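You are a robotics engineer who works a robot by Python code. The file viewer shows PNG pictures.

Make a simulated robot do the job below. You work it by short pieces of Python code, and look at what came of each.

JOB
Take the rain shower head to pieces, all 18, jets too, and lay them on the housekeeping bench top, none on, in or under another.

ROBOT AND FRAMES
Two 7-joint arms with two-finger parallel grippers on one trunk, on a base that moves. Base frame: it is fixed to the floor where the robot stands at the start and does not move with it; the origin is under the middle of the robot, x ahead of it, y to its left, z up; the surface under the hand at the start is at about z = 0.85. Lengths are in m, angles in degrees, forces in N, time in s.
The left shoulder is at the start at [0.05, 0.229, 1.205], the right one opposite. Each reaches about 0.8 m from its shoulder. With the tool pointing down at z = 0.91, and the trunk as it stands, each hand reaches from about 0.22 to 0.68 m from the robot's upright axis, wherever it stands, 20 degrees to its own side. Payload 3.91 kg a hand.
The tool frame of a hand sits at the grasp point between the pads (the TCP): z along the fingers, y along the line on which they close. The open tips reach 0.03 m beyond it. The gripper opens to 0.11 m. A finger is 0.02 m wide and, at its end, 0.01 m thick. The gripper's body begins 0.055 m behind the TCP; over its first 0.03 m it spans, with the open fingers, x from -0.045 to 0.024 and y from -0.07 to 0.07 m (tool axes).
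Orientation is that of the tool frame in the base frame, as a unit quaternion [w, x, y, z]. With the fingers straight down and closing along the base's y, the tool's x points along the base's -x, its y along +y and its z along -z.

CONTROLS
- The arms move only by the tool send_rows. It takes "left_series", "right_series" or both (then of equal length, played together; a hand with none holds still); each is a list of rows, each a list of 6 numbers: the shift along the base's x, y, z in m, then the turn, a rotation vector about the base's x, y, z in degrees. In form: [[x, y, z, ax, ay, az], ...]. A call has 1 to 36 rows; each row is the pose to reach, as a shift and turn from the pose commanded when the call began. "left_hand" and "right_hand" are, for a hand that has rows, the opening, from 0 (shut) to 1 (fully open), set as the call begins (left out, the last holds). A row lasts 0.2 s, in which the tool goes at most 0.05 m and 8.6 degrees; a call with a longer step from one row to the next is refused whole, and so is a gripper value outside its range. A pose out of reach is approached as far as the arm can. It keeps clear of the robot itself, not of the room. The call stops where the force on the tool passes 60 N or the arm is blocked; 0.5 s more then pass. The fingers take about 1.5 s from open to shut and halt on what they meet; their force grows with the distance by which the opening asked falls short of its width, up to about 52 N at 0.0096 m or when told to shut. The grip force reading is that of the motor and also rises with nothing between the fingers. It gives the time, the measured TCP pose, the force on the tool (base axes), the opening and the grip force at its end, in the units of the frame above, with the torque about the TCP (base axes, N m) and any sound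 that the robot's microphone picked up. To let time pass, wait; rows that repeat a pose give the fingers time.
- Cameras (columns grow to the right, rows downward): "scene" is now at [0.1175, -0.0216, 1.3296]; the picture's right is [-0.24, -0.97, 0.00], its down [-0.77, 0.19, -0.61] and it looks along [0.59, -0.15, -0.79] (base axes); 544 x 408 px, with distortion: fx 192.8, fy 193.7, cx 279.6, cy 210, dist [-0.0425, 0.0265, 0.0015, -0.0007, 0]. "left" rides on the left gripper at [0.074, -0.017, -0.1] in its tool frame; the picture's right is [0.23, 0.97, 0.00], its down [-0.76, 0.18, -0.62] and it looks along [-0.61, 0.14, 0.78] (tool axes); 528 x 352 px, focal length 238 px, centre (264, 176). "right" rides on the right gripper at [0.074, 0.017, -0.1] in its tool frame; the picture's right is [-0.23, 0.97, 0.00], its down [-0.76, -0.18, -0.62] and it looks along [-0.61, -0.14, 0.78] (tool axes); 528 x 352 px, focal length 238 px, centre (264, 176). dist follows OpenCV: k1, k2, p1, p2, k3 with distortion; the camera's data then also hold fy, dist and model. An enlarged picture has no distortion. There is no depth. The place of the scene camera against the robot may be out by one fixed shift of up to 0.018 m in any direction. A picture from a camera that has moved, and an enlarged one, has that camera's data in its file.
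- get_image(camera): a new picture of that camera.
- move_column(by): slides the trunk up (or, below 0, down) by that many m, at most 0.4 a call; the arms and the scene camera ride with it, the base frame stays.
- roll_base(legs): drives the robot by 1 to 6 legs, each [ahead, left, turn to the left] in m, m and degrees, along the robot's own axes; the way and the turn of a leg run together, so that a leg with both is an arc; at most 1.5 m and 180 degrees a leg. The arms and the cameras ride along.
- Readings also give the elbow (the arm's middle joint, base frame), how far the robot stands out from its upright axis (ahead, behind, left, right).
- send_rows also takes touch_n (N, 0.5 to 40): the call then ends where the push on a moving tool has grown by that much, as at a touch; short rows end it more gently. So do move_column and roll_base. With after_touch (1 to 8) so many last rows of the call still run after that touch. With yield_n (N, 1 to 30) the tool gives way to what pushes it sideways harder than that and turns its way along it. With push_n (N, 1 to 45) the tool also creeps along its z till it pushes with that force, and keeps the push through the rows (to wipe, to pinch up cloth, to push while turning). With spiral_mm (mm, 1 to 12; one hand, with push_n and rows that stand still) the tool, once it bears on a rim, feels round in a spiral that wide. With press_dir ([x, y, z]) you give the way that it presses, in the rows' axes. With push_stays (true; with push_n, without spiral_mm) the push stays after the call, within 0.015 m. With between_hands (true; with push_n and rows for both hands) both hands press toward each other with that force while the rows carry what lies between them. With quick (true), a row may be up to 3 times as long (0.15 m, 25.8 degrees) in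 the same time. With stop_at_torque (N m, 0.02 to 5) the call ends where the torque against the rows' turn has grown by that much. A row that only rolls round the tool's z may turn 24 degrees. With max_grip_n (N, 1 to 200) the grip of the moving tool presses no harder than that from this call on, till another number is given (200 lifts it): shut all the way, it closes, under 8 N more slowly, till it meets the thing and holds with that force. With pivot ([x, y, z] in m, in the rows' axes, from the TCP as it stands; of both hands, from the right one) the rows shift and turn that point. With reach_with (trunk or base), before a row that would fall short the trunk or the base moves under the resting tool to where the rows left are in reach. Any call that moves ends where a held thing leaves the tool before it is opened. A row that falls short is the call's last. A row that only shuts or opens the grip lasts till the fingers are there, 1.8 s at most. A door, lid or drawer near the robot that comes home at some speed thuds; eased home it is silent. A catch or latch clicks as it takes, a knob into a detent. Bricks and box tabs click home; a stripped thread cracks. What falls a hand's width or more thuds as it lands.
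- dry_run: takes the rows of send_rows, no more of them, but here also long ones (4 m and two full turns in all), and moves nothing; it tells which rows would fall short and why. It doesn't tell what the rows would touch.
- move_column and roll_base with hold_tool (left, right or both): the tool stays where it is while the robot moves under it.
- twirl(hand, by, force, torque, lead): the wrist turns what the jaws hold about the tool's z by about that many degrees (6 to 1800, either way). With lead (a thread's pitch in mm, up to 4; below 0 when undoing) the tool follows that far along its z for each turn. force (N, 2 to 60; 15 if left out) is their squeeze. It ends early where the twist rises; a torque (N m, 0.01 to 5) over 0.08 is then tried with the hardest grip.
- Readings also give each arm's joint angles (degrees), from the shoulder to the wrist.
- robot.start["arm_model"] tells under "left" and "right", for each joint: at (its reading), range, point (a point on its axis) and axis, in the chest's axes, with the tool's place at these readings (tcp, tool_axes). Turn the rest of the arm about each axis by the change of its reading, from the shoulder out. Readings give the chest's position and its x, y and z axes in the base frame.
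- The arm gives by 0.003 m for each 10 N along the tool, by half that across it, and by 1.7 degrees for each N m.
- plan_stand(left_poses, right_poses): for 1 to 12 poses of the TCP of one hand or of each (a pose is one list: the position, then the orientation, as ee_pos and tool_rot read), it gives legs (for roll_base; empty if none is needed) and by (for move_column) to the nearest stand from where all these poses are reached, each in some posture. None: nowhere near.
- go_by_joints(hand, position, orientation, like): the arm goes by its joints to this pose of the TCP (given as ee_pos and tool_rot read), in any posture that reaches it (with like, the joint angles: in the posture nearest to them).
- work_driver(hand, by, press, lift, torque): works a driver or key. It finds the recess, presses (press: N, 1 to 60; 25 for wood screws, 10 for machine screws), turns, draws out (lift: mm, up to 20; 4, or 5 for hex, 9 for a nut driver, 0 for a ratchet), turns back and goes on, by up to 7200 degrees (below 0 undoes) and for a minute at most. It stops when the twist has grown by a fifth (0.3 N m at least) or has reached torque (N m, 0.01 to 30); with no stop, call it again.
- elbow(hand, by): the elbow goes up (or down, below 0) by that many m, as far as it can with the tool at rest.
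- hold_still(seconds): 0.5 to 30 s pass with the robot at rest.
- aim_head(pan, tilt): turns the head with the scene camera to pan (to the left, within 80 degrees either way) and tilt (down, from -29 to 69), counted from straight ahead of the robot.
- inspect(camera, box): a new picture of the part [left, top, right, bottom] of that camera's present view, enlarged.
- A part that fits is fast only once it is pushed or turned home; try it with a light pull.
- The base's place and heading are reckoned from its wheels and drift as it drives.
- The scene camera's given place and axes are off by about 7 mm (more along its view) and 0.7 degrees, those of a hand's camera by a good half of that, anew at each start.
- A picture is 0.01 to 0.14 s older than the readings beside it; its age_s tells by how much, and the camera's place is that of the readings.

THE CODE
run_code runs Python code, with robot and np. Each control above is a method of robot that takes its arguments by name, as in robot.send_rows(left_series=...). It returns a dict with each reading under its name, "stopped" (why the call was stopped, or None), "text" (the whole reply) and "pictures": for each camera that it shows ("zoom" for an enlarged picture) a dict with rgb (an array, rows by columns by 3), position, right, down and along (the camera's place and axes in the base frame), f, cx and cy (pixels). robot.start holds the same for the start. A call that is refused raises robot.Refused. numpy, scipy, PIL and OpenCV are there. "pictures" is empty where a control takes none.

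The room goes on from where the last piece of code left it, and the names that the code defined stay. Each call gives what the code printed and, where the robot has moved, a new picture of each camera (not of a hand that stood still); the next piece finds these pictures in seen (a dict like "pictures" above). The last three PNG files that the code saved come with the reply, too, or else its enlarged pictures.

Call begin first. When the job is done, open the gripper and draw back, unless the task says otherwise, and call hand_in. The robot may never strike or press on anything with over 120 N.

Request:
begin()

```text
The code runs in /workdir/runs/start0.
clock: 0.0
left_ee_pos: [0.5388, 0.2084, 1.0845]
left_tool_rot: [0.0, 0.0, 1.0, 0.0]
left_wrist_force: [-0.2, -0.1, 0.4]
left_torque: [0.02, 0.0, 0.03]
left_width: 0.1095
left_finger_force: 0.1
left_joint angles: [89.1, 35.9, -75.8, 79.9, -93.2, 103.3, -136.4]
left_elbow: [0.3112, 0.3949, 1.2064]
right_ee_pos: [0.4787, -0.213, 1.1896]
right_tool_rot: [-0.001, 0.0, 1.0, 0.0]
right_wrist_force: [-0.4, -0.2, 0.9]
right_torque: [0.0, 0.01, -0.04]
right_width: 0.1101
right_finger_force: 0.0
right_joint angles: [101.8, 40.6, -74.8, 89.0, -80.7, 112.8, -128.4]
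right_elbow: [0.2916, -0.4141, 1.2618]
trunk travel left (down, up): [-0.425, 0.078]
robot x, y, heading: [-0.0021, -0.0017, -0.2]
stands out: [0.586, 0.295, 0.465, 0.485]
chest position: [-0.0011, -0.0, 1.2046]
chest axes: [[1.0, 0.0, 0.0], [0.0, 1.0, 0.0], [0.0, 0.0, 1.0]]
head pan, tilt: [-13.8, 52.3]
at 0 s; pictures: scene, right, left
```

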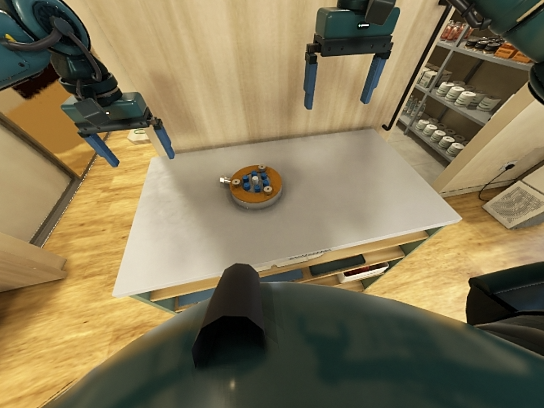

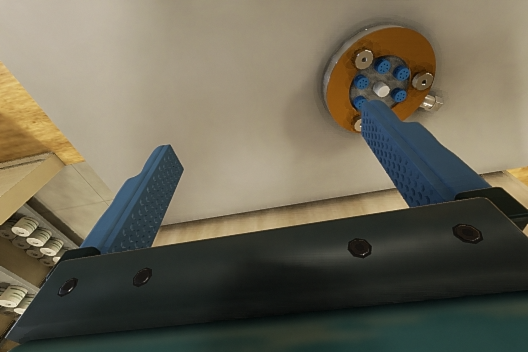

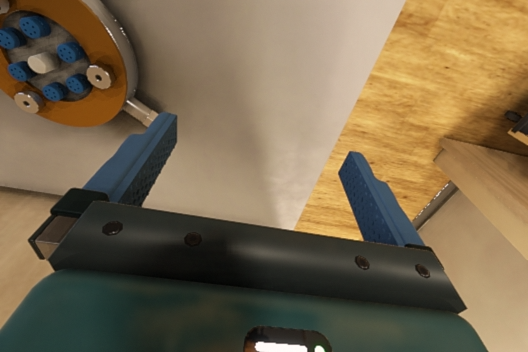

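```python
import numpy as np, json
print(robot.start.keys())
print(robot.start["arm_model"])
for k,p in robot.start["pictures"].items():
    print(k,{kk:(vv if kk!='rgb' else vv.shape) for kk,vv in p.items()})
r=robot.inspect(camera="scene", box=[205,150,305,225])
r=robot.inspect(camera="right", box=[300,10,480,145])
r=robot.inspect(camera="left", box=[0,0,200,150])
print(r['text'])
```

```text
dict_keys(['stopped', 'text', 'clock', 'left_ee_pos', 'left_tool_rot', 'left_wrist_force', 'left_torque', 'left_width', 'left_finger_force', 'left_joint angles', 'left_elbow', 'right_ee_pos', 'right_tool_rot', 'right_wrist_force', 'right_torque', 'right_width', 'right_finger_force', 'right_joint angles', 'right_elbow', 'trunk travel left (down, up)', 'robot x, y, heading', 'stands out', 'chest position', 'chest axes', 'head pan, tilt', 'pictures', 'arm_model'])
{'left': {'at': [89.12, 35.93, -75.8, 79.94, -93.15, 103.34, -136.44], 'range': [[-66.0, 170.0], [-23.0, 147.0], [-147.0, 147.0], [2.0, 144.0], [-164.0, 164.0], [-115.0, 115.0], [-172.0, 172.0]], 'point': [[0.05, 0.1646, 0.0], [0.05, 0.229, 0.0], [0.1253, 0.2836, -0.0012], [0.3124, 0.3952, 0.0009], [0.3941, 0.3452, 0.022], [0.5379, 0.2084, 0.069], [0.5379, 0.2084, 0.014]], 'axis': [[0.0, -1.0, 0.0], [0.0153, 0.0, 0.9999], [-0.8096, -0.5868, 0.0124], [0.1291, -0.1986, -0.9715], [-0.7052, 0.6704, -0.2308], [0.689, 0.7248, 0.0], [0.0, 0.0, 1.0]], 'slides': [False, False, False, False, False, False, False], 'tcp': [0.5379, 0.2084, -0.121], 'tool_axes': [[-1.0, -0.0002, 0.0], [-0.0002, 1.0, 0.0], [0.0, 0.0, -1.0]]}, 'right': {'at': [101.81, 40.58, -74.84, 89.01, -80.7, 112.76, -128.44], 'range': [[-66.0, 170.0], [-23.0, 147.0], [-147.0, 147.0], [2.0, 144.0], [-164.0, 164.0], [-115.0, 115.0], [-172.0, 172.0]], 'point': [[0.05, -0.1646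, 0.0], [0.05, -0.229, 0.0], [0.1191, -0.2895, 0.0145], [0.2917, -0.416, 0.0559], [0.3614, -0.36, 0.096], [0.4785, -0.2127, 0.175], [0.4785, -0.2127, 0.12]], 'axis': [[0.0, -1.0, 0.0], [0.2047, 0.0, -0.9788], [0.7434, -0.6505, 0.1555], [-0.364, -0.1986, 0.91], [0.5738, 0.7217, 0.387], [-0.7828, 0.6223, 0.0003], [-0.0001, 0.0004, -1.0]], 'slides': [False, False, False, False, False, False, False], 'tcp': [0.4785, -0.2127, -0.015], 'tool_axes': [[-1.0, 0.0008, 0.0001], [0.0008, 1.0, 0.0004], [-0.0001, 0.0004, -1.0]]}}
scene {'position': array([ 0.1175, -0.0216,  1.3296]), 'right': array([-0.238 , -0.9713,  0.    ]), 'down': array([-0.7688,  0.1884, -0.6111]), 'along': array([ 0.5935, -0.1454, -0.7916]), 'f': 192.8, 'cx': 279.6, 'cy': 210.0, 'fy': 193.7, 'dist': array([-0.0425,  0.0265,  0.0015, -0.0007,  0.    ]), 'model': 'radial', 'age_s': 0.111, 'rgb': (408, 544, 3)}
right {'position': array([ 0.4061, -0.1953,  1.2919]), 'right': array([2.284e-01, 9.736e-01, 2.000e-04]), 'down': array([ 0.7614, -0.1788,  0.6231]), 'along': array([ 0.6066, -0.1421, -0.7822]), 'f': 238.2, 'cx': 264.0, 'cy': 176.0, 'age_s': 0.091, 'rgb': (352, 528, 3)}
left {'position': array([0.465 , 0.1911, 1.1845]), 'right': array([-0.2264,  0.974 , -0.002 ]), 'down': array([0.7611, 0.1781, 0.6238]), 'along': array([ 0.608 ,  0.1397, -0.7816]), 'f': 238.2, 'cx': 264.0, 'cy': 176.0, 'age_s': 0.091, 'rgb': (352, 528, 3)}
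2.35 times; it has an f, cx and cy of its own
at 0 s; pictures: 002_zoom.png, 003_zoom.png, 004_zoom.png
```

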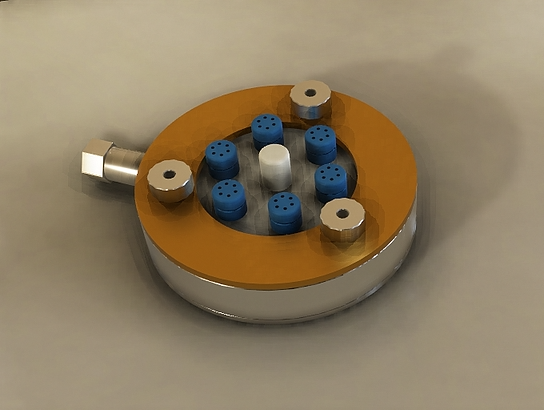

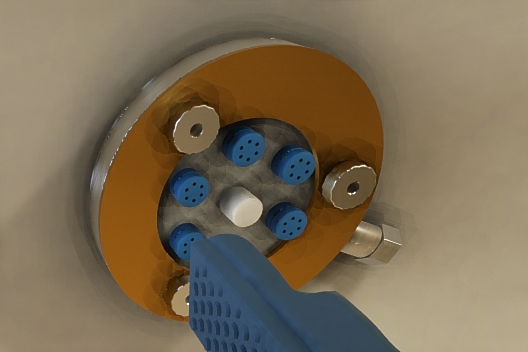

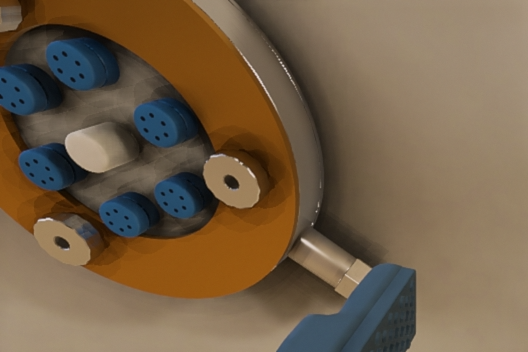

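```python
import cv2
from PIL import Image
from scipy.spatial.transform import Rotation as Rot
def ray(p,u,v):
    f=p['f']; fy=p.get('fy',f)
    if 'dist' in p and p['dist'] is not None and np.any(p['dist']):
        K=np.array([[f,0,p['cx']],[0,fy,p['cy']],[0,0,1]])
        x,y=cv2.undistortPoints(np.array([[[u,v]]],float),K,np.array(p['dist'],float))[0,0]
    else:
        x=(u-p['cx'])/f; y=(v-p['cy'])/fy
    d=np.array(p['along'])+x*np.array(p['right'])+y*np.array(p['down'])
    return np.array(p['position']),d/np.linalg.norm(d)
def onz(p,u,v,z):
    o,d=ray(p,u,v); return o+d*(z-o[2])/d[2]
def tri(obs):
    A=np.zeros((3,3));b=np.zeros(3);R=[]
    for p,u,v in obs:
        o,d=ray(p,u,v);M=np.eye(3)-np.outer(d,d);A+=M;b+=M@o;R.append((o,M))
    X=np.linalg.solve(A,b)
    return X,[round(float(np.linalg.norm(M@(X-o))),4) for o,M in R]
def proj(p,X):
    d=np.array(X)-p['position']
    x=d@p['right']/(d@p['along']);y=d@p['down']/(d@p['along'])
    if 'dist' in p and p['dist'] is not None and np.any(p['dist']):
        k1,k2,p1,p2,k3=p['dist'];r2=x*x+y*y;s=1+k1*r2+k2*r2*r2+k3*r2**3
        x,y=x*s+2*p1*x*y+p2*(r2+2*x*x),y*s+p1*(r2+2*y*y)+2*p2*x*y
    return np.array([p['cx']+p['f']*x,p['cy']+p.get('fy',p['f'])*y])
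zs=robot.inspect(camera="scene", box=[205,150,305,225])['pictures']['zoom']
zr=robot.inspect(camera="right", box=[300,10,480,145])['pictures']['zoom']
zl=robot.inspect(camera="left", box=[0,0,200,150])['pictures']['zoom']
np.set_printoptions(precision=4,suppress=True)
print({k:v for k,v in zs.items() if k!='rgb'})
print('nutA(left)',tri([(zs,169,174),(zr,354,187),(zl,231,182)]),tri([(zr,354,187),(zl,231,182)]))
print('nutB(far)',tri([(zs,310,93),(zl,62,243)]))
print('nutC(near)',tri([(zs,343,213),(zr,196,130)]))
print('knob',tri([(zs,274,152),(zr,246,212),(zl,86,150)]),tri([(zr,246,212),(zl,86,150)]))
S=robot.start['pictures']['scene']
for uv in [(112,296),(462,219),(373,128),(152,157)]:
    print(uv,onz(S,*uv,0.85))
```

```text
{'position': array([ 0.1175, -0.0216,  1.3296]), 'right': array([-0.238 , -0.9713,  0.    ]), 'down': array([-0.7688,  0.1884, -0.6111]), 'along': array([ 0.5935, -0.1454, -0.7916]), 'f': 1039.8, 'cx': 405.9, 'cy': 327.0, 'age_s': 0.111}
nutA(left) (array([0.5839, 0.0192, 0.901 ]), [0.0113, 0.0081, 0.0065]) (array([0.5834, 0.0264, 0.9032]), [0.0035, 0.0035])
nutB(far) (array([ 0.6552, -0.0879,  0.8814]), [0.0018, 0.0018])
nutC(near) (array([ 0.5163, -0.0786,  0.9178]), [0.0059, 0.0059])
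knob (array([ 0.5841, -0.0441,  0.9025]), [0.0109, 0.0078, 0.006]) (array([ 0.5837, -0.0368,  0.9034]), [0.0031, 0.0031])
(112, 296) [0.3237 0.3359 0.85  ]
(462, 219) [ 0.3099 -0.6494  0.85  ]
(373, 128) [ 0.8502 -0.6611  0.85  ]
(152, 157) [0.8643 0.3291 0.85  ]
at 0 s; pictures: 005_zoom.png, 006_zoom.png, 007_zoom.png
```

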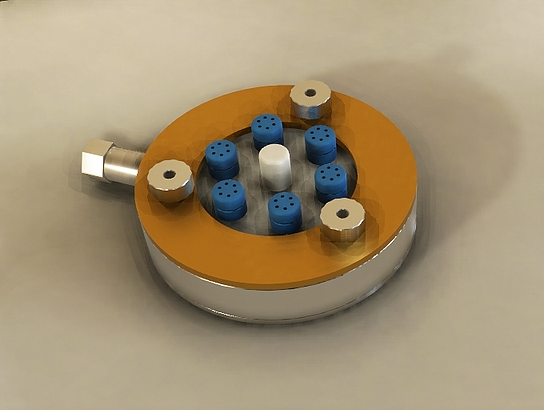

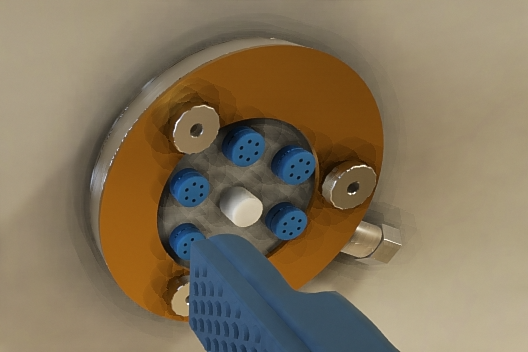

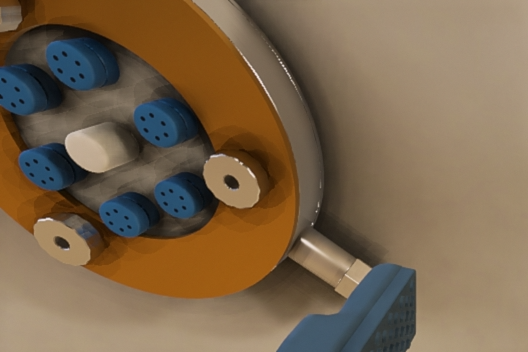

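```python
ST={}
def upd(r):
    for k,v in r.items():
        if k not in('pictures','text'): ST[k]=v
    return r
upd(robot.start)
R0=Rot.from_matrix(np.diag([-1.,1,-1]))
def Rq(q): return Rot.from_quat([q[1],q[2],q[3],q[0]])
def qR(R):
    x,y,z,w=R.as_quat(); return [w,x,y,z]
def down(yaw): return Rot.from_euler('z',yaw,degrees=True)*R0
def pose(h): return np.array(ST[h+'_ee_pos'],float),Rq(ST[h+'_tool_rot'])
def yaw_of(h):
    return (pose(h)[1]*R0.inv()).as_euler('zyx',degrees=True)
def brief(r,h):
    p,R=pose(h)
    print(f"[{h}] t={r.get('clock')} stop={r.get('stopped')} pos={p} ypr={np.round(yaw_of(h),1)} F={r.get(h+'_wrist_force')} T={r.get(h+'_torque')} w={r.get(h+'_width')} g={r.get(h+'_finger_force')} j={r.get(h+'_joint angles')}")
    for l in r['text'].split('\n'):
        if not any(l.startswith(k) for k in ('clock','left_','right_','trunk travel','robot x','stands out','chest','head pan','at ')): print('   >',l)
def mkrows(h,pos=None,R=None,step=0.035,astep=7):
    p,Rc=pose(h)
    d=np.zeros(3) if pos is None else np.array(pos,float)-p
    rv=np.zeros(3) if R is None else (R*Rc.inv()).as_rotvec(degrees=True)
    n=int(max(1,np.ceil(np.linalg.norm(d)/step),np.ceil(np.linalg.norm(rv)/astep)))
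    return [list(map(float,np.r_[d*(i+1)/n,rv*(i+1)/n])) for i in range(n)]
def goto(h,pos=None,R=None,grip=None,step=0.035,astep=7,quiet=False,hold=0,**kw):
    rows=mkrows(h,pos,R,step,astep)
    while len(rows)+hold>36:
        r=upd(robot.send_rows(**{h+'_series':rows[:30]},**kw))
        if r['stopped']: brief(r,h); return r
        rows=mkrows(h,pos,R,step,astep)
    rows+= [rows[-1]]*hold
    a={h+'_series':rows}
    if grip is not None: a[h+'_hand']=grip
    r=upd(robot.send_rows(**a,**kw))
    if not quiet or r['stopped']: brief(r,h)
    return r
def grip(h,val,n=2,**kw):
    r=upd(robot.send_rows(**{h+'_series':[[0]*6]*n,h+'_hand':val},**kw)); brief(r,h); return r
def save(p,name,scale=1):
    im=Image.fromarray(p['rgb'] if isinstance(p,dict) else p)
    if scale!=1: im=im.resize((int(im.width*scale),int(im.height*scale)),Image.LANCZOS)
    im.save(name)
def snap(cam):
    return robot.get_image(camera=cam)['pictures'][cam]
def zoom_at(cam,X,half=0.1,pic=None):
    p=pic or snap(cam)
    u,v=proj(p,X); d=np.linalg.norm(np.array(X)-p['position'])
    H,W=p['rgb'].shape[:2]
    hh=max(half*p['f']/d,H/12); hw=hh*W/H
    hh=min(hh,H/2);hw=min(hw,W/2)
    u=np.clip(u,hw,W-hw);v=np.clip(v,hh,H-hh)
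    z=robot.inspect(camera=cam,box=[int(u-hw),int(v-hh),int(u+hw),int(v+hh)])['pictures']['zoom']
    return z
C=np.array([0.585,-0.04,0.90])
views=[]
r=goto('right',[0.56,-0.04,1.0],down(0))
print(r['text'])
z=zoom_at('right',C,0.09);views.append((pose('right'),z))
```

```text
[right] t=2.1 stop=None pos=[ 0.5606 -0.0418  1.0014] ypr=[ 0.   0.2 -0.1] F=[-0.5, -0.5, -0.6] T=[-0.02, 0.0, -0.01] w=0.1101 g=0.1 j=[88.8, 10.0, -90.8, 61.4, -90.5, 88.7, -128.6]
   > right joints allow a turn about the tool's z of: [300.0, -40.0]
clock: 2.1
left_ee_pos: [0.5388, 0.2084, 1.0846]
left_tool_rot: [0.0, 0.0, 1.0, 0.0]
left_wrist_force: [-0.4, 0.3, -0.3]
left_torque: [-0.01, -0.02, 0.0]
left_width: 0.1095
left_finger_force: 0.0
left_joint angles: [89.1, 35.9, -75.8, 80.0, -93.2, 103.3, -136.4]
left_elbow: [0.3112, 0.3949, 1.2064]
right_ee_pos: [0.5606, -0.0418, 1.0014]
right_tool_rot: [-0.002, 0.0, 1.0, -0.001]
right_wrist_force: [-0.5, -0.5, -0.6]
right_torque: [-0.02, 0.0, -0.01]
right_width: 0.1101
right_finger_force: 0.1
right_joint angles: [88.8, 10.0, -90.8, 61.4, -90.5, 88.7, -128.6]
right_elbow: [0.3576, -0.2615, 1.1985]
right joints allow a turn about the tool's z of: [300.0, -40.0]
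trunk travel left (down, up): [-0.425, 0.078]
robot x, y, heading: [-0.0021, -0.0017, -0.2]
stands out: [0.609, 0.295, 0.465, 0.326]
chest position: [-0.0001, 0.0005, 1.2063]
chest axes: [[1.0, 0.0, 0.0], [0.0, 1.0, 0.0], [0.0, 0.0, 1.0]]
head pan, tilt: [-13.8, 52.3]
at 2 s; pictures: scene, right, 010_zoom.png
```

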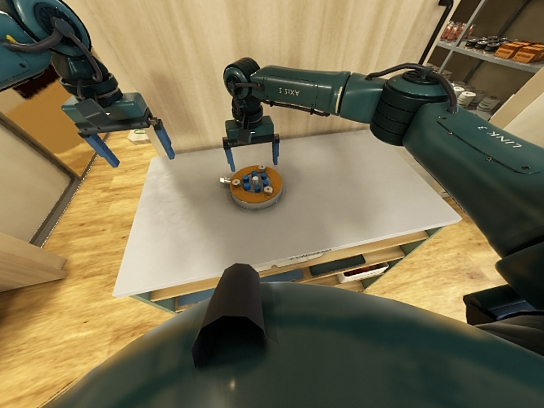

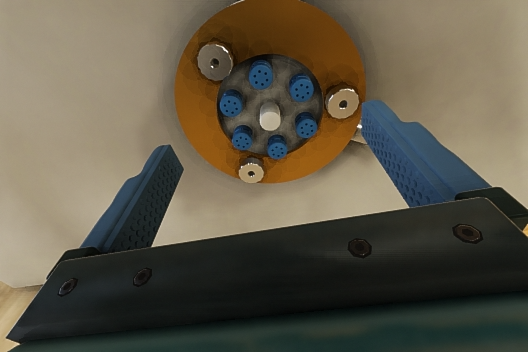

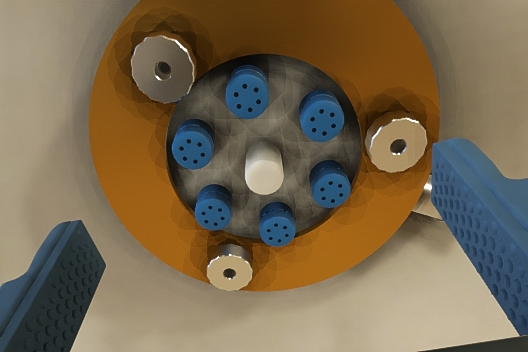

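```python
for yaw,zz in [(-60,0.99),(-120,1.0),(-180,0.99)]:
    off=Rot.from_euler('z',yaw,degrees=True).apply([-0.045,0,0])
    r=goto('right',[C[0]+off[0],C[1]+off[1],zz],down(yaw),hold=1)
    z=zoom_at('right',C,0.09);views.append((pose('right'),z))
```

```text
[right] t=4.4 stop=None pos=[0.5623 0.0017 0.9875] ypr=[-60.2  -0.4  -0.5] F=[0.4, 0.4, 1.0] T=[0.01, 0.01, -0.02] w=0.1101 g=0.0 j=[87.5, 1.9, -91.3, 53.7, -91.8, 87.6, -68.0]
   > right joints allow a turn about the tool's z of: [240.0, -100.0]
[right] t=6.6 stop=None pos=[ 0.6086 -0.0006  1.001 ] ypr=[-120.3   -0.1    0.3] F=[0.9, 0.3, -0.1] T=[0.04, 0.02, -0.05] w=0.1101 g=0.1 j=[88.6, -8.4, -90.0, 27.9, -90.7, 88.6, -23.5]
   > right joints allow a turn about the tool's z of: [190.0, -140.0]
[right] t=8.9 stop=None pos=[ 0.628  -0.0406  0.9903] ypr=[-179.7    0.1   -0.1] F=[0.4, 0.6, 0.3] T=[-0.04, 0.02, 0.0] w=0.1101 g=0.1 j=[87.5, -9.6, -90.3, 17.1, -90.9, 87.8, 26.4]
   > right joints allow a turn about the tool's z of: [140.0, -200.0]
at 9 s; pictures: scene, right, 014_zoom.png, 017_zoom.png, 020_zoom.png
```

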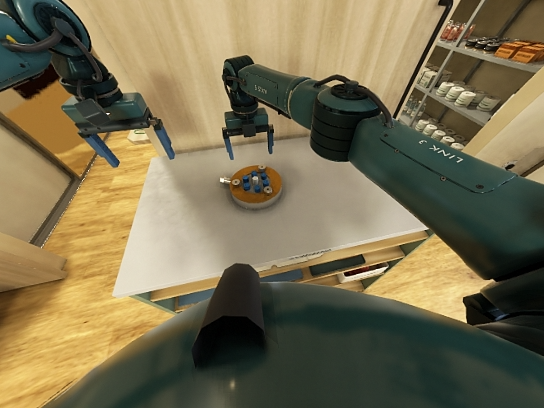

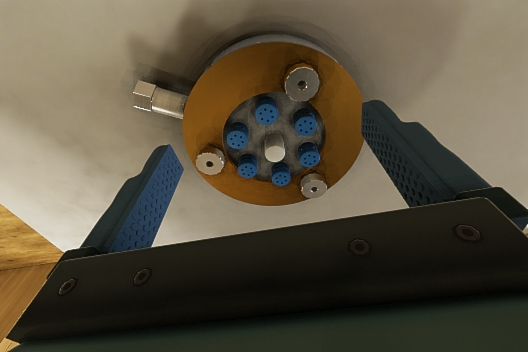

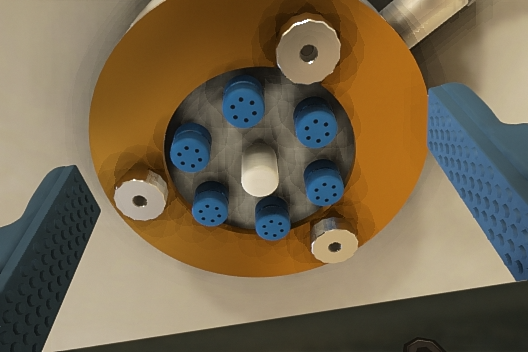

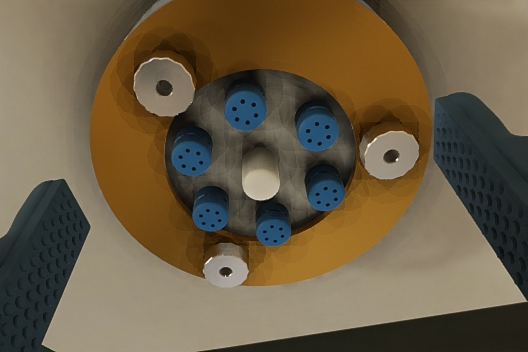

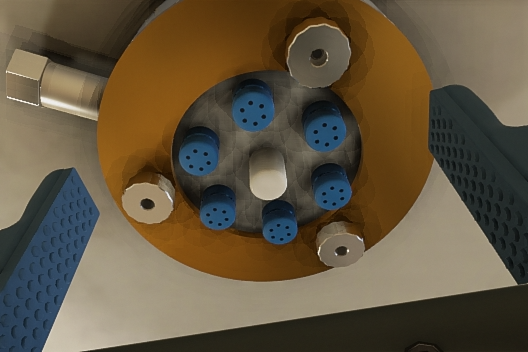

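```python
from scipy.optimize import least_squares
from scipy import ndimage as ndi
obs=[dict(C=(163,69),A=(398,146),B=(230,273),j0=(247,98),j1=(322,118),j2=(330,187),j3=(278,230),j4=(212,211),j5=(191,148)),
dict(A=(309,53),C=(139,201),B=(335,247),j1=(243,105),j2=(315,127),j3=(325,187),j4=(272,224),j5=(209,208),j0=(190,152)),
dict(A=(164,87),B=(391,156),C=(226,271),j1=(191,156),j2=(245,109),j3=(318,132),j4=(325,192),j5=(273,230),j0=(209,213)),
dict(B=(319,56),A=(148,204),C=(341,251),j1=(217,211),j2=(199,156),j3=(253,110),j4=(326,133),j5=(332,190),j0=(280,228))]
def jetcenter(rgb,u,v,rad=15):
    b=rgb[...,2].astype(float)
    bh=ndi.grey_closing(b,size=(7,7))-b
    yy,xx=np.mgrid[:b.shape[0],:b.shape[1]]
    m=(bh>25)&((xx-u)**2+(yy-v)**2<rad**2)
    lab,n=ndi.label(m)
    s=ndi.sum(bh,lab,range(1,n+1));idx=np.argsort(-s)[:6]+1
    cs=np.array(ndi.center_of_mass(bh,lab,idx))
    return (cs[:,1].mean(),cs[:,0].mean()),n
for (ps,z),o in zip(views,obs):
    for k in o:
        if k[0]=='j':
            c,n=jetcenter(z['rgb'],*o[k]); print(k,o[k],np.round(c,1),n,end='; ')
            if np.hypot(c[0]-o[k][0],c[1]-o[k][1])<3:o[k]=c
    print()
def corr(p,c):
    M=np.c_[p['right'],p['down'],p['along']]
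    U,_,Vt=np.linalg.svd(M);M=U@Vt
    M2=M@Rot.from_rotvec(c[3:6]).as_matrix()
    q=dict(p);q['position']=np.array(p['position'])+M@c[:3]
    q['right'],q['down'],q['along']=M2.T
    return q
names=list(obs[0])
X0=np.array([tri([(z,*o[k]) for (ps,z),o in zip(views,obs)])[0] for k in names])
def res(x):
    c=x[:6];X=x[6:].reshape(-1,3);out=[c[:3]/0.004,c[3:]/0.007]
    for (ps,z),o in zip(views,obs):
        q=corr(z,c)
        for k,xx in zip(names,X):
            if k in o: out.append((proj(q,xx)-o[k])/(0.7 if k[0]=='j' else 1.2))
    return np.concatenate(out)
s=least_squares(res,np.r_[np.zeros(6),X0.ravel()])
print(s.x[:6],np.sqrt(np.mean(s.fun[6:]**2)))
CAL={'right':s.x[:6]}
P=dict(zip(names,s.x[6:].reshape(-1,3)))
for k,x0 in zip(names,X0):print(k,P[k],x0)
cen=np.mean([P[k] for k in names if k[0]=='j'],0);print(cen)
for k in names: d=P[k]-cen;print(k,np.hypot(*d[:2]),np.degrees(np.arctan2(d[1],d[0])))
```

```text
j0 (247, 98) [247.   97.7] 6; j1 (322, 118) [322.6 121.7] 6; j2 (330, 187) [331.3 191.6] 6; j3 (278, 230) [277.3 232.5] 6; j4 (212, 211) [212.6 215.4] 6; j5 (191, 148) [191.7 151.1] 6; 
j1 (243, 105) [243.2 109.2] 6; j2 (315, 127) [316.6 130.7] 6; j3 (325, 187) [325.2 192. ] 6; j4 (272, 224) [272.6 228. ] 6; j5 (209, 208) [209.5 213.1] 6; j0 (190, 152) [189.3 156.5] 6; 
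j1 (191, 156) [190.4 159.3] 6; j2 (245, 109) [244.8 111.6] 6; j3 (318, 132) [317.9 133.5] 6; j4 (325, 192) [326.3 196.3] 6; j5 (273, 230) [273.2 233.5] 6; j0 (209, 213) [209.9 217.7] 6; 
j1 (217, 211) [216.8 216.6] 6; j2 (199, 156) [197.8 159.8] 6; j3 (253, 110) [252.6 112.9] 6; j4 (326, 133) [325.3 134.4] 6; j5 (332, 190) [332.7 195.6] 6; j0 (280, 228) [279.6 231.9] 6; 
[-0.0024 -0.004  -0.0055 -0.0145  0.0089  0.0015] 1.0926700536913885
C [ 0.5238 -0.0733  0.8985] [ 0.526  -0.0722  0.9007]
A [0.5829 0.0266 0.8978] [0.5833 0.0245 0.901 ]
B [ 0.6405 -0.0744  0.8984] [ 0.6386 -0.0732  0.9009]
j0 [ 0.5447 -0.0399  0.8924] [ 0.5462 -0.0397  0.8949]
j1 [ 0.5634 -0.0074  0.891 ] [ 0.5644 -0.0083  0.8938]
j2 [ 0.6008 -0.0081  0.8919] [ 0.6006 -0.0091  0.8948]
j3 [ 0.6199 -0.0403  0.8945] [ 0.6189 -0.0403  0.8972]
j4 [ 0.6003 -0.0733  0.8925] [ 0.5999 -0.0722  0.895 ]
j5 [ 0.5629 -0.0736  0.891 ] [ 0.5638 -0.0724  0.8935]
[ 0.582  -0.0405  0.8922]
C 0.06686437040950707 -150.5751172567796
A 0.06710935947263404 89.26401974593749
B 0.0676500008340855 -30.077503969171744
j0 0.037316976076648946 179.19805955354653
j1 0.03791300948049248 119.4567266628523
j2 0.037407413802629616 59.78787756302665
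j3 0.037941551105135585 0.1688542040949735
j4 0.037540500225636854 -60.88848228953301
j5 0.03826526155581237 -119.89369941660533
at 9 s; pictures: none, as the robot has not moved
```

```python
for (ps,z),o in zip(views,obs):
    for k in o:
        if k[0]=='j':
            c,n=jetcenter(z['rgb'],*o[k],rad=17); c,n=jetcenter(z['rgb'],*c,rad=15); o[k]=c
s=least_squares(res,np.r_[np.zeros(6),X0.ravel()])
print(s.x[:6],np.sqrt(np.mean(s.fun[6:]**2)))
CAL={'right':s.x[:6]}
P=dict(zip(names,s.x[6:].reshape(-1,3)))
cen=np.mean([P[k] for k in names if k[0]=='j'],0);print(cen)
for k in names: d=P[k]-cen;print(k,P[k],np.hypot(*d[:2]),np.degrees(np.arctan2(d[1],d[0])))
ims=[]
for (ps,z),o in zip(views,obs):
    im=cv2.resize(z['rgb'],None,fx=1.5,fy=1.5,interpolation=cv2.INTER_CUBIC)
    q=corr(z,CAL['right'])
    for k in names:
        u,v=(proj(q,P[k])+.5)*1.5-.5;cv2.drawMarker(im,(int(round(u)),int(round(v))),(255,0,0),cv2.MARKER_CROSS,9,1)
    ims.append(im)
save(np.vstack([np.hstack(ims[:2]),np.hstack(ims[2:])]),'ov.png')
```

```text
[-0.0017 -0.     -0.0044 -0.0078  0.0084 -0.0054] 0.7325097291144403
[ 0.5825 -0.0404  0.9006]
C [ 0.5256 -0.073   0.9032] 0.06565482449752703 -150.1755868116165
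A [0.5827 0.0253 0.9028] 0.06564572518066107 89.83453832004433
B [ 0.6397 -0.0734  0.903 ] 0.06599765614065194 -30.01581593242241
j0 [ 0.5455 -0.0403  0.9006] 0.03702462968326288 179.8981068643878
j1 [ 0.564  -0.0083  0.9006] 0.03705396504039868 119.98001022122743
j2 [ 0.601  -0.0083  0.9005] 0.03702193035276358 59.99776068766459
j3 [ 0.6196 -0.0404  0.9006] 0.037024921807867886 -0.06785411698248438
j4 [ 0.601  -0.0725  0.9005] 0.037078363867683845 -60.053280100564784
j5 [ 0.564  -0.0724  0.9006] 0.037010284432620555 -120.00166014768465
at 9 s; pictures: ov.png
```

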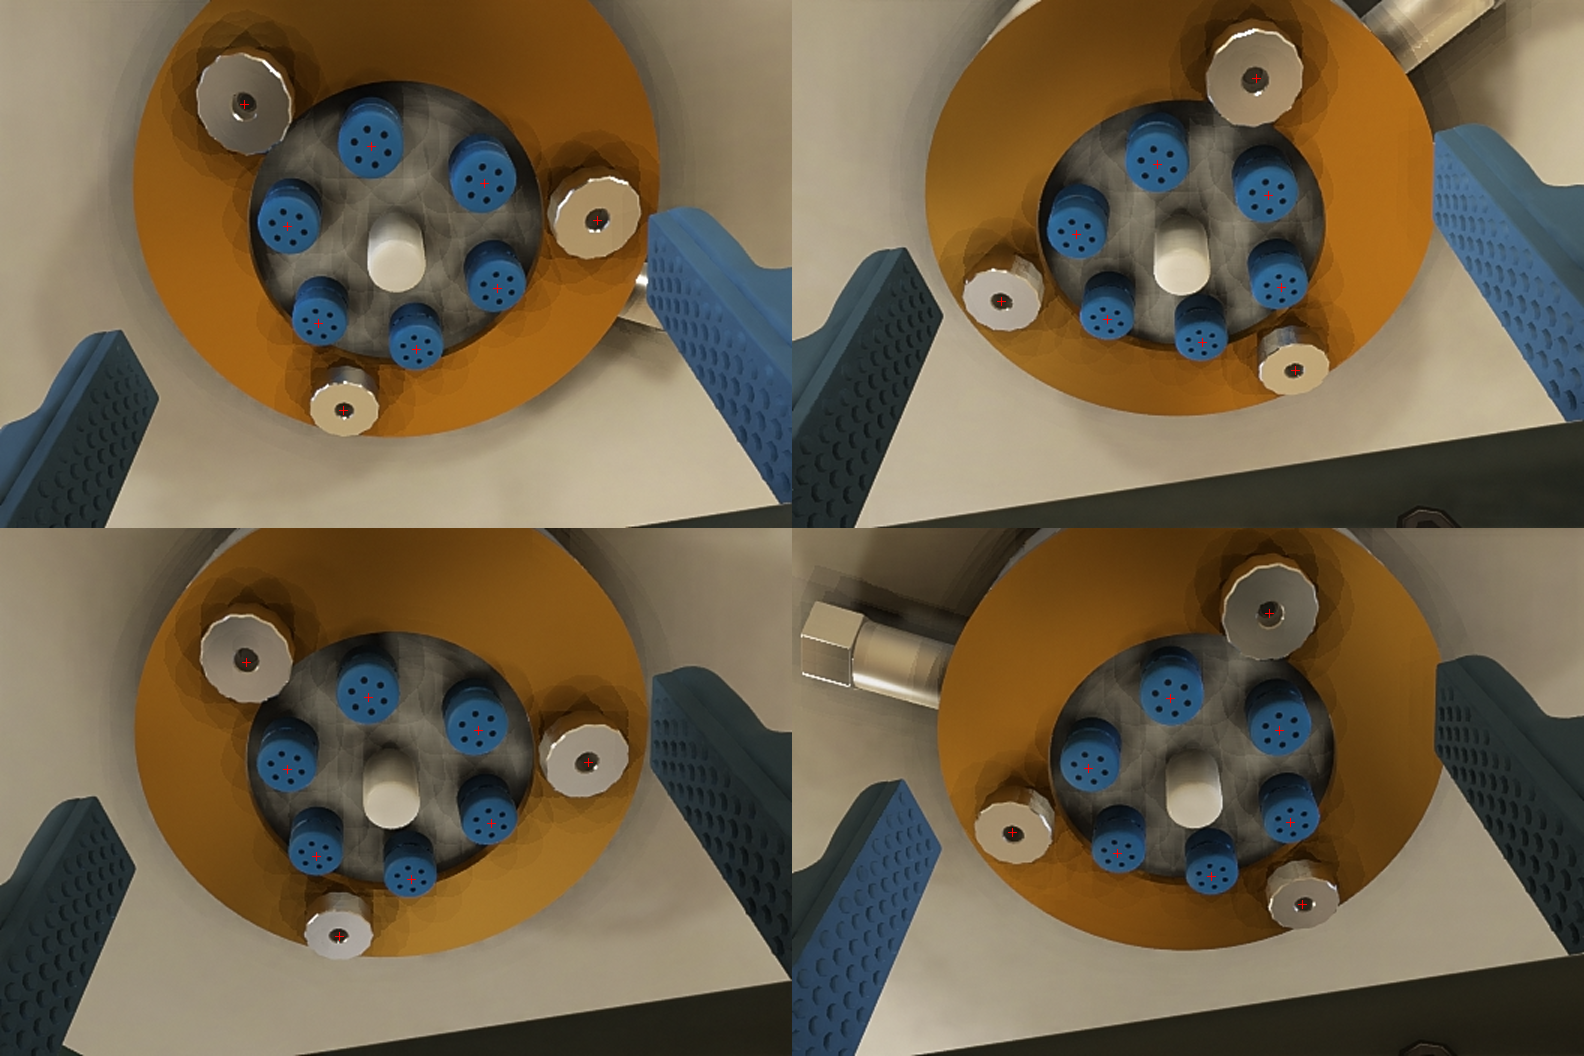

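```python
r=goto('right',[0.50,-0.2,1.0],down(-60),grip=0.0)
r=goto('right',[0.50,-0.2,0.905],down(-60),hold=2)
r=goto('right',[0.50,-0.2,0.865],down(-60),step=0.003,touch_n=3)
r=upd(robot.hold_still(seconds=0.5));brief(r,'right')
z=snap('right'); save(z,'a.png',2)
r=goto('right',[0.50,-0.2,0.93],down(-60))
```

```text
[right] t=12.9 stop=None pos=[ 0.5003 -0.2008  0.9995] ypr=[-59.7  -0.2  -0.3] F=[0.1, 0.2, -0.7] T=[0.02, 0.01, 0.0] w=0.0 g=40.0 j=[90.5, 41.7, -92.5, 92.5, -90.0, 87.8, -69.5]
   > right joints allow a turn about the tool's z of: [240.0, -100.0]
[right] t=13.9 stop=None pos=[ 0.5003 -0.1982  0.9053] ypr=[-60.3   0.2   0.4] F=[-0.4, -0.2, 0.0] T=[-0.03, 0.02, 0.01] w=0.0 g=40.4 j=[81.0, 39.9, -95.8, 88.8, -96.4, 78.2, -69.9]
   > right joints allow a turn about the tool's z of: [240.0, -100.0]
[right] t=16.6 stop=stopped in row 11 (right hand): the force on the tool changed by as much as was asked; the commanded pose now lies on the row's line, as far along as the tool got pos=[ 0.5008 -0.2011  0.881 ] ypr=[-60.3   0.1   0.2] F=[-0.6, -0.1, 0.7] T=[-0.01, 0.03, -0.01] w=0.0 g=40.1 j=[78.4, 39.2, -96.7, 87.1, -98.1, 75.5, -70.4]
   > right joints allow a turn about the tool's z of: [240.0, -100.0]
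   > stopped in row 11 (right hand): the force on the tool changed by as much as was asked; the commanded pose now lies on the row's line, as far along as the tool got
[right] t=17.1 stop=None pos=[ 0.5008 -0.2012  0.881 ] ypr=[-60.3   0.2   0.4] F=[-0.3, 0.3, 0.4] T=[0.03, -0.01, 0.0] w=0.0 g=40.0 j=[78.4, 39.2, -96.6, 87.1, -98.1, 75.5, -70.4]
[right] t=18.0 stop=None pos=[ 0.4992 -0.2009  0.9271] ypr=[-60.   -0.3  -0. ] F=[1.6, -0.1, -0.2] T=[-0.01, 0.04, 0.0] w=0.0 g=39.8 j=[82.8, 40.7, -94.6, 90.7, -95.8, 80.7, -69.3]
   > right joints allow a turn about the tool's z of: [240.0, -100.0]
at 18 s; pictures: scene, right, a.png
```

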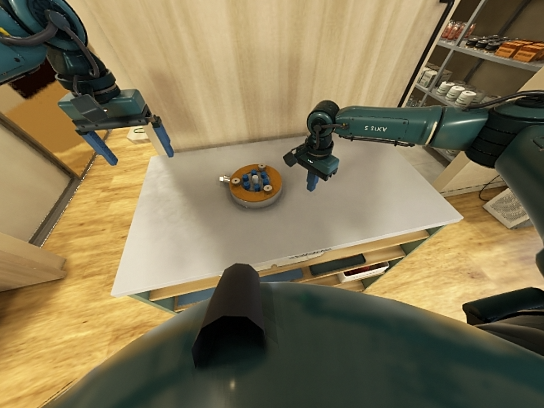

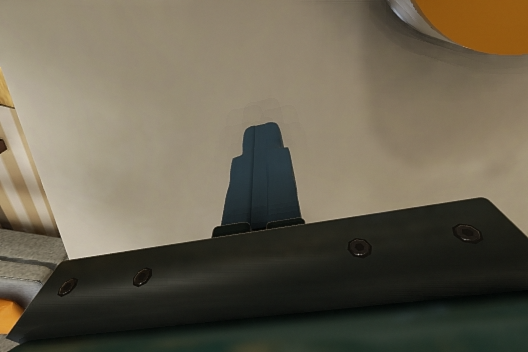

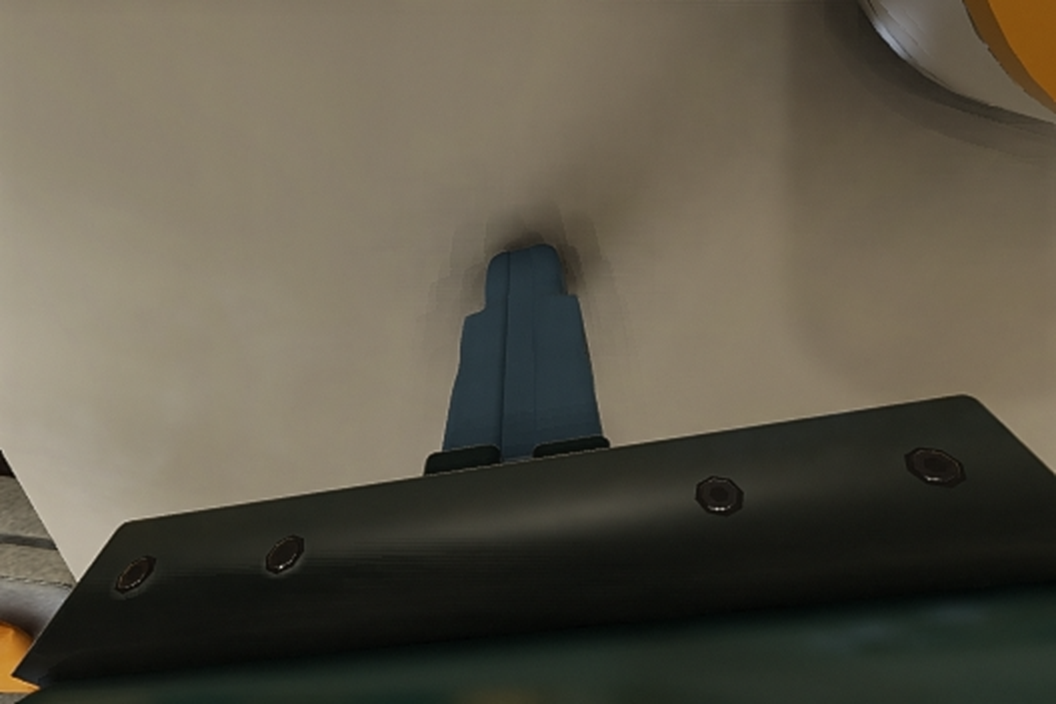

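```python
def fine(h,pos,R=None,tol=0.0006,n=3,**kw):
    for i in range(n):
        p,Rc=pose(h)
        e=np.linalg.norm(np.array(pos)-p); ea=0 if R is None else np.degrees((R*Rc.inv()).magnitude())
        if e<tol and ea<0.5: break
        r=goto(h,pos,R,quiet=True,hold=1,**kw)
        if r['stopped']: break
    print('fine',h,pose(h)[0],np.round(yaw_of(h),1))
r=goto('right',[0.42,-0.15,0.97],down(-20),grip=1.0)
Rt=Rot.from_euler('y',-35,degrees=True)*down(0)
r=goto('right',[0.43,-0.06,0.925],Rt,hold=1)
p=snap('right')
z1=zoom_at('right',[0.5825,-0.04,0.885],0.065,p)
z2=zoom_at('right',[0.5256,-0.073,0.895],0.025,p)
z3=zoom_at('right',[0.555,-0.025,0.895],0.025,p)
```

```text
[right] t=19.6 stop=None pos=[ 0.4187 -0.1493  0.9704] ypr=[-19.7  -0.3  -0.3] F=[-0.3, 0.0, -0.6] T=[0.01, 0.03, 0.0] w=0.1099 g=0.1 j=[86.9, 41.8, -93.6, 110.9, -94.6, 85.7, -91.0]
   > right joints allow a turn about the tool's z of: [260.0, -80.0]
[right] t=21.1 stop=None pos=[ 0.4311 -0.0582  0.9239] ypr=[ -0.3 -34.5  -0.3] F=[0.9, 0.3, 0.8] T=[0.02, 0.02, -0.02] w=0.1099 g=0.0 j=[82.5, 26.0, -107.2, 118.8, -141.1, 81.7, -76.7]
   > right joints allow a turn about the tool's z of: [280.0, -130.0]
at 21 s; pictures: scene, right, 032_zoom.png, 033_zoom.png, 034_zoom.png
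```

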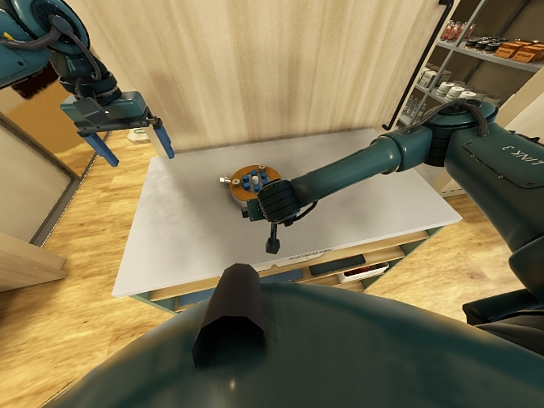

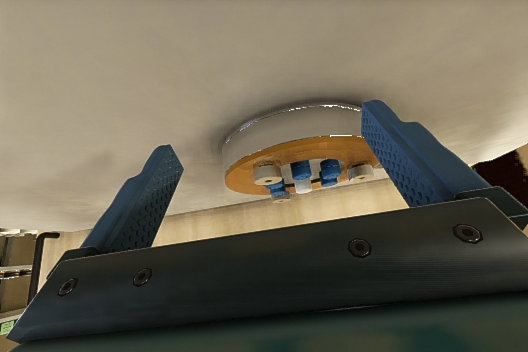

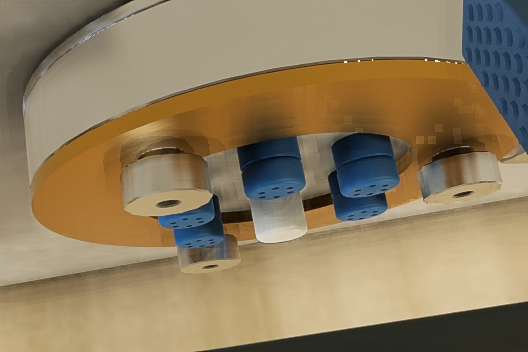

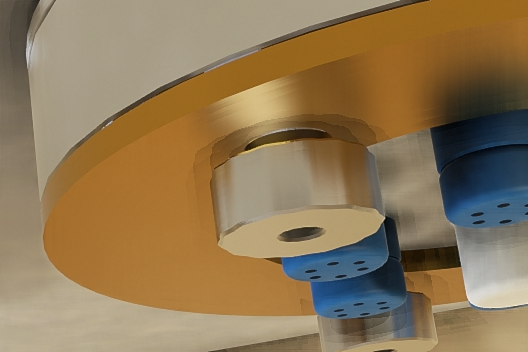

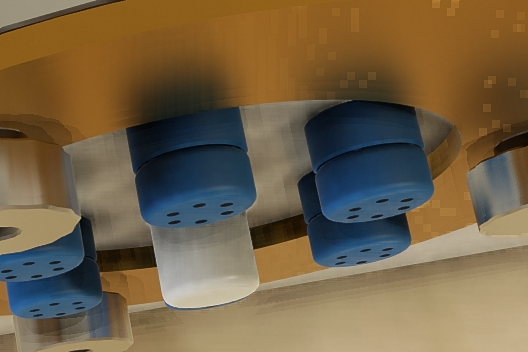

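```python
views.append((pose('right'),z1)); obs.append(dict(C=(168.5,203),B=(209.5,266),A=(463,193),j0=(273,192),j1=(368,188.5)))
views.append((pose('right'),z2)); obs.append(dict(C=(301.5,234)))
s=least_squares(res,np.r_[np.zeros(6),X0.ravel()])
print(s.x[:6],np.sqrt(np.mean(s.fun[6:]**2)))
CAL={'right':s.x[:6]}
P=dict(zip(names,s.x[6:].reshape(-1,3)))
cen=np.mean([P[k] for k in names if k[0]=='j'],0);print(cen)
for k in names: d=P[k]-cen;print(k,P[k],np.hypot(*d[:2]),np.degrees(np.arctan2(d[1],d[0])))
def overlay(z,circs,cam='right',sc=2,flip=False):
    q=corr(z,CAL[cam]) if cam in CAL else z
    im=cv2.resize(z['rgb'],None,fx=sc,fy=sc,interpolation=cv2.INTER_CUBIC)
    cols=[(255,0,0),(0,255,0),(0,255,255),(255,0,255),(255,255,0),(255,255,255)]
    for i,(c,rad) in enumerate(circs):
        for a in np.radians(np.arange(0,360,5 if rad>0.02 else 15)):
            u,v=(proj(q,np.array(c)+rad*np.array([np.cos(a),np.sin(a),0]))+.5)*sc-.5
            if abs(u)<1e4 and abs(v)<1e4: cv2.circle(im,(int(round(u)),int(round(v))),1,cols[i%6],-1)
    return im[::-1,::-1].copy() if flip else im
cx,cy=cen[:2]
circs=[([cx,cy,0.886],0.088),([cx,cy,0.886],0.051),([cx,cy,0.85],0.088),(P['C'],0.013),(P['C']-[0,0,0.012],0.013),(P['j0'],0.009),([cx,cy,0.906],0.008)]
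save(overlay(z1,circs,flip=True),'a.png');save(overlay(views[2][1],circs),'b.png')
```

```text
[ 0.0021  0.0035 -0.0068 -0.0069 -0.0111  0.0126] 0.9277888530512333
[ 0.5825 -0.0401  0.9067]
C [ 0.5256 -0.0701  0.9099] 0.06435651455479222 -152.175272126672
A [0.5843 0.0251 0.9096] 0.06519384653792824 88.46761312285126
B [ 0.6382 -0.0738  0.9095] 0.06513617103653116 -31.216283418518664
j0 [ 0.546  -0.0391  0.9069] 0.03658621471740342 178.3795252866744
j1 [ 0.565  -0.0079  0.9068] 0.036657403625269286 118.55661939822356
j2 [ 0.6016 -0.0089  0.9067] 0.03658163869777397 58.58860380511953
j3 [ 0.6191 -0.0411  0.9066] 0.03659558643123046 -1.5820852814924433
j4 [ 0.6    -0.0723  0.9066] 0.036693389107367774 -61.50177625984633
j5 [ 0.5635 -0.0713  0.9068] 0.03655719361777434 -121.42450586485567
at 21 s; pictures: a.png, b.png
```

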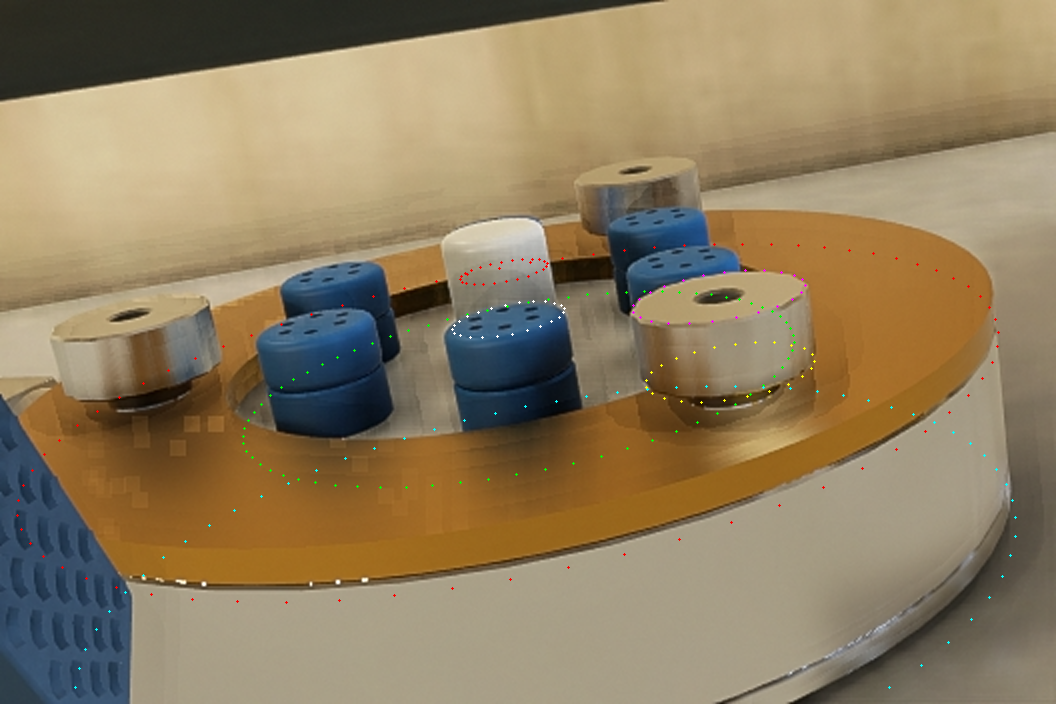

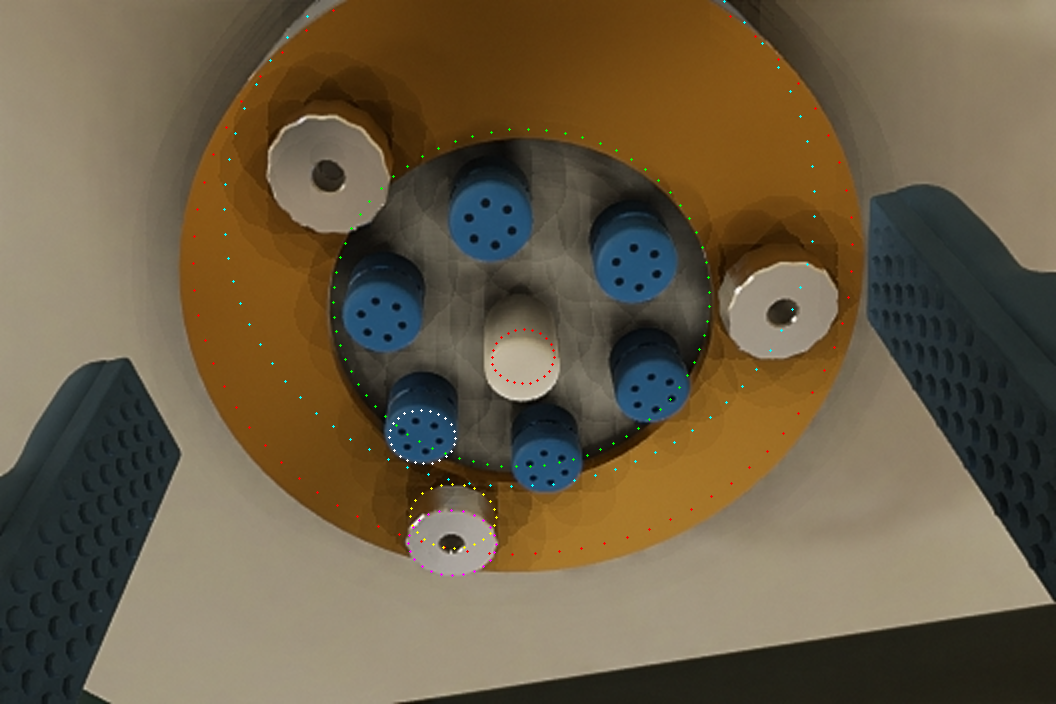

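```python
def autoview(h='right',half=0.075):
    p=snap(h); z=zoom_at(h,cen,half,p); q=corr(z,CAL[h]); o={}
    for k in names:
        if k[0]!='j': continue
        u,v=proj(q,P[k]); rad=0.0078*z['f']/((P[k]-q['position'])@q['along'])
        if not(20<u<508 and 20<v<332): continue
        try:
            c,n=jetcenter(z['rgb'],u,v,rad=rad*1.25); c,n=jetcenter(z['rgb'],*c,rad=rad)
        except Exception as e: continue
        if n==6 and np.hypot(c[0]-u,c[1]-v)<8: o[k]=c
    print({k:np.round(np.array(o[k])-proj(q,P[k]),1) for k in o})
    return z,o
r=goto('right',[0.45,-0.06,0.99],down(0),quiet=True)
for pos,yaw in [([0.53,-0.10,1.0],0),([0.54,0.0,1.03],0),([0.56,-0.04,0.97],0),([0.54,0.03,1.02],-90),([0.62,0.0,0.99],-90)]:
    r=goto('right',pos,down(yaw),hold=2,quiet=True)
    z,o=autoview(); views.append((pose('right'),z));obs.append(o)
s=least_squares(res,np.r_[np.zeros(6),X0.ravel()])
print(s.x[:6],np.sqrt(np.mean(s.fun[6:]**2)))
CAL={'right':s.x[:6]}
P=dict(zip(names,s.x[6:].reshape(-1,3)))
cen=np.mean([P[k] for k in names if k[0]=='j'],0);print(cen)
for k in names: d=P[k]-cen;print(k,P[k],np.hypot(*d[:2]),np.degrees(np.arctan2(d[1],d[0])))
for (ps,z),o in zip(views,obs):
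    q=corr(z,CAL['right']); print(np.mean([proj(q,P[k])-o[k] for k in o],0) if o else None)
```

```text
{'j3': array([5.3, 3.5]), 'j4': array([5.8, 3.8])}
{'j0': array([-6.7, -1.9]), 'j1': array([-6.8, -2.1]), 'j2': array([-6.1, -2.3]), 'j3': array([-5.4, -2. ]), 'j4': array([-5.3, -1.6]), 'j5': array([-6. , -1.7])}
{'j0': array([-0.6,  0.6]), 'j1': array([0.3, 0.8]), 'j2': array([0.4, 1.2]), 'j3': array([0.2, 1.9]), 'j4': array([-0.5,  2.1]), 'j5': array([-1.1,  1.5])}
{'j0': array([5.3, 0.6]), 'j1': array([5.6, 1.1]), 'j2': array([4.9, 0.9]), 'j3': array([4.2, 0.1]), 'j4': array([ 4.2, -0.2]), 'j5': array([4.6, 0.1])}
{'j0': array([-3.9,  1. ]), 'j1': array([-4.3,  1. ]), 'j2': array([-4.4,  0.7]), 'j3': array([-4.3,  0.5]), 'j4': array([-4. ,  0.6]), 'j5': array([-3.8,  0.9])}
[ 0.0007 -0.0048  0.01   -0.017  -0.0006  0.0049] 1.228868893858991
[ 0.583  -0.0402  0.8995]
C [ 0.5294 -0.0691  0.9023] 0.06096874492478834 -151.67590404010275
A [0.584  0.022  0.9019] 0.062144987371344086 89.13154296555427
B [ 0.6366 -0.0715  0.9027] 0.06204982744106453 -30.334516696991706
j0 [ 0.5481 -0.0396  0.8995] 0.03490462531274622 179.05036969799704
j1 [ 0.5659 -0.0097  0.8993] 0.03492026215643406 119.31476962044246
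j2 [ 0.6008 -0.0102  0.8992] 0.03480109442820017 59.315406530696684
j3 [ 0.618  -0.0407  0.8995] 0.03493242815312186 -0.855353701794794
j4 [ 0.6002 -0.0707  0.8997] 0.03497978558224265 -60.6488066044095
j5 [ 0.5652 -0.0701  0.8996] 0.03485431938024545 -120.78035375280159
[-0.6901 -1.5526]
[1.1056 0.4897]
[0.5858 0.3274]
[-1.8561  0.5799]
[-1.2637  0.0533]
[-1.2448  0.3998]
[ 0.4301 -2.1986]
[0.6282 0.6585]
[ 0.1426 -0.1284]
[-0.1385  0.3565]
[ 0.6769 -0.1686]
at 30 s; pictures: scene, right, 045_zoom.png, 048_zoom.png, 051_zoom.png
```

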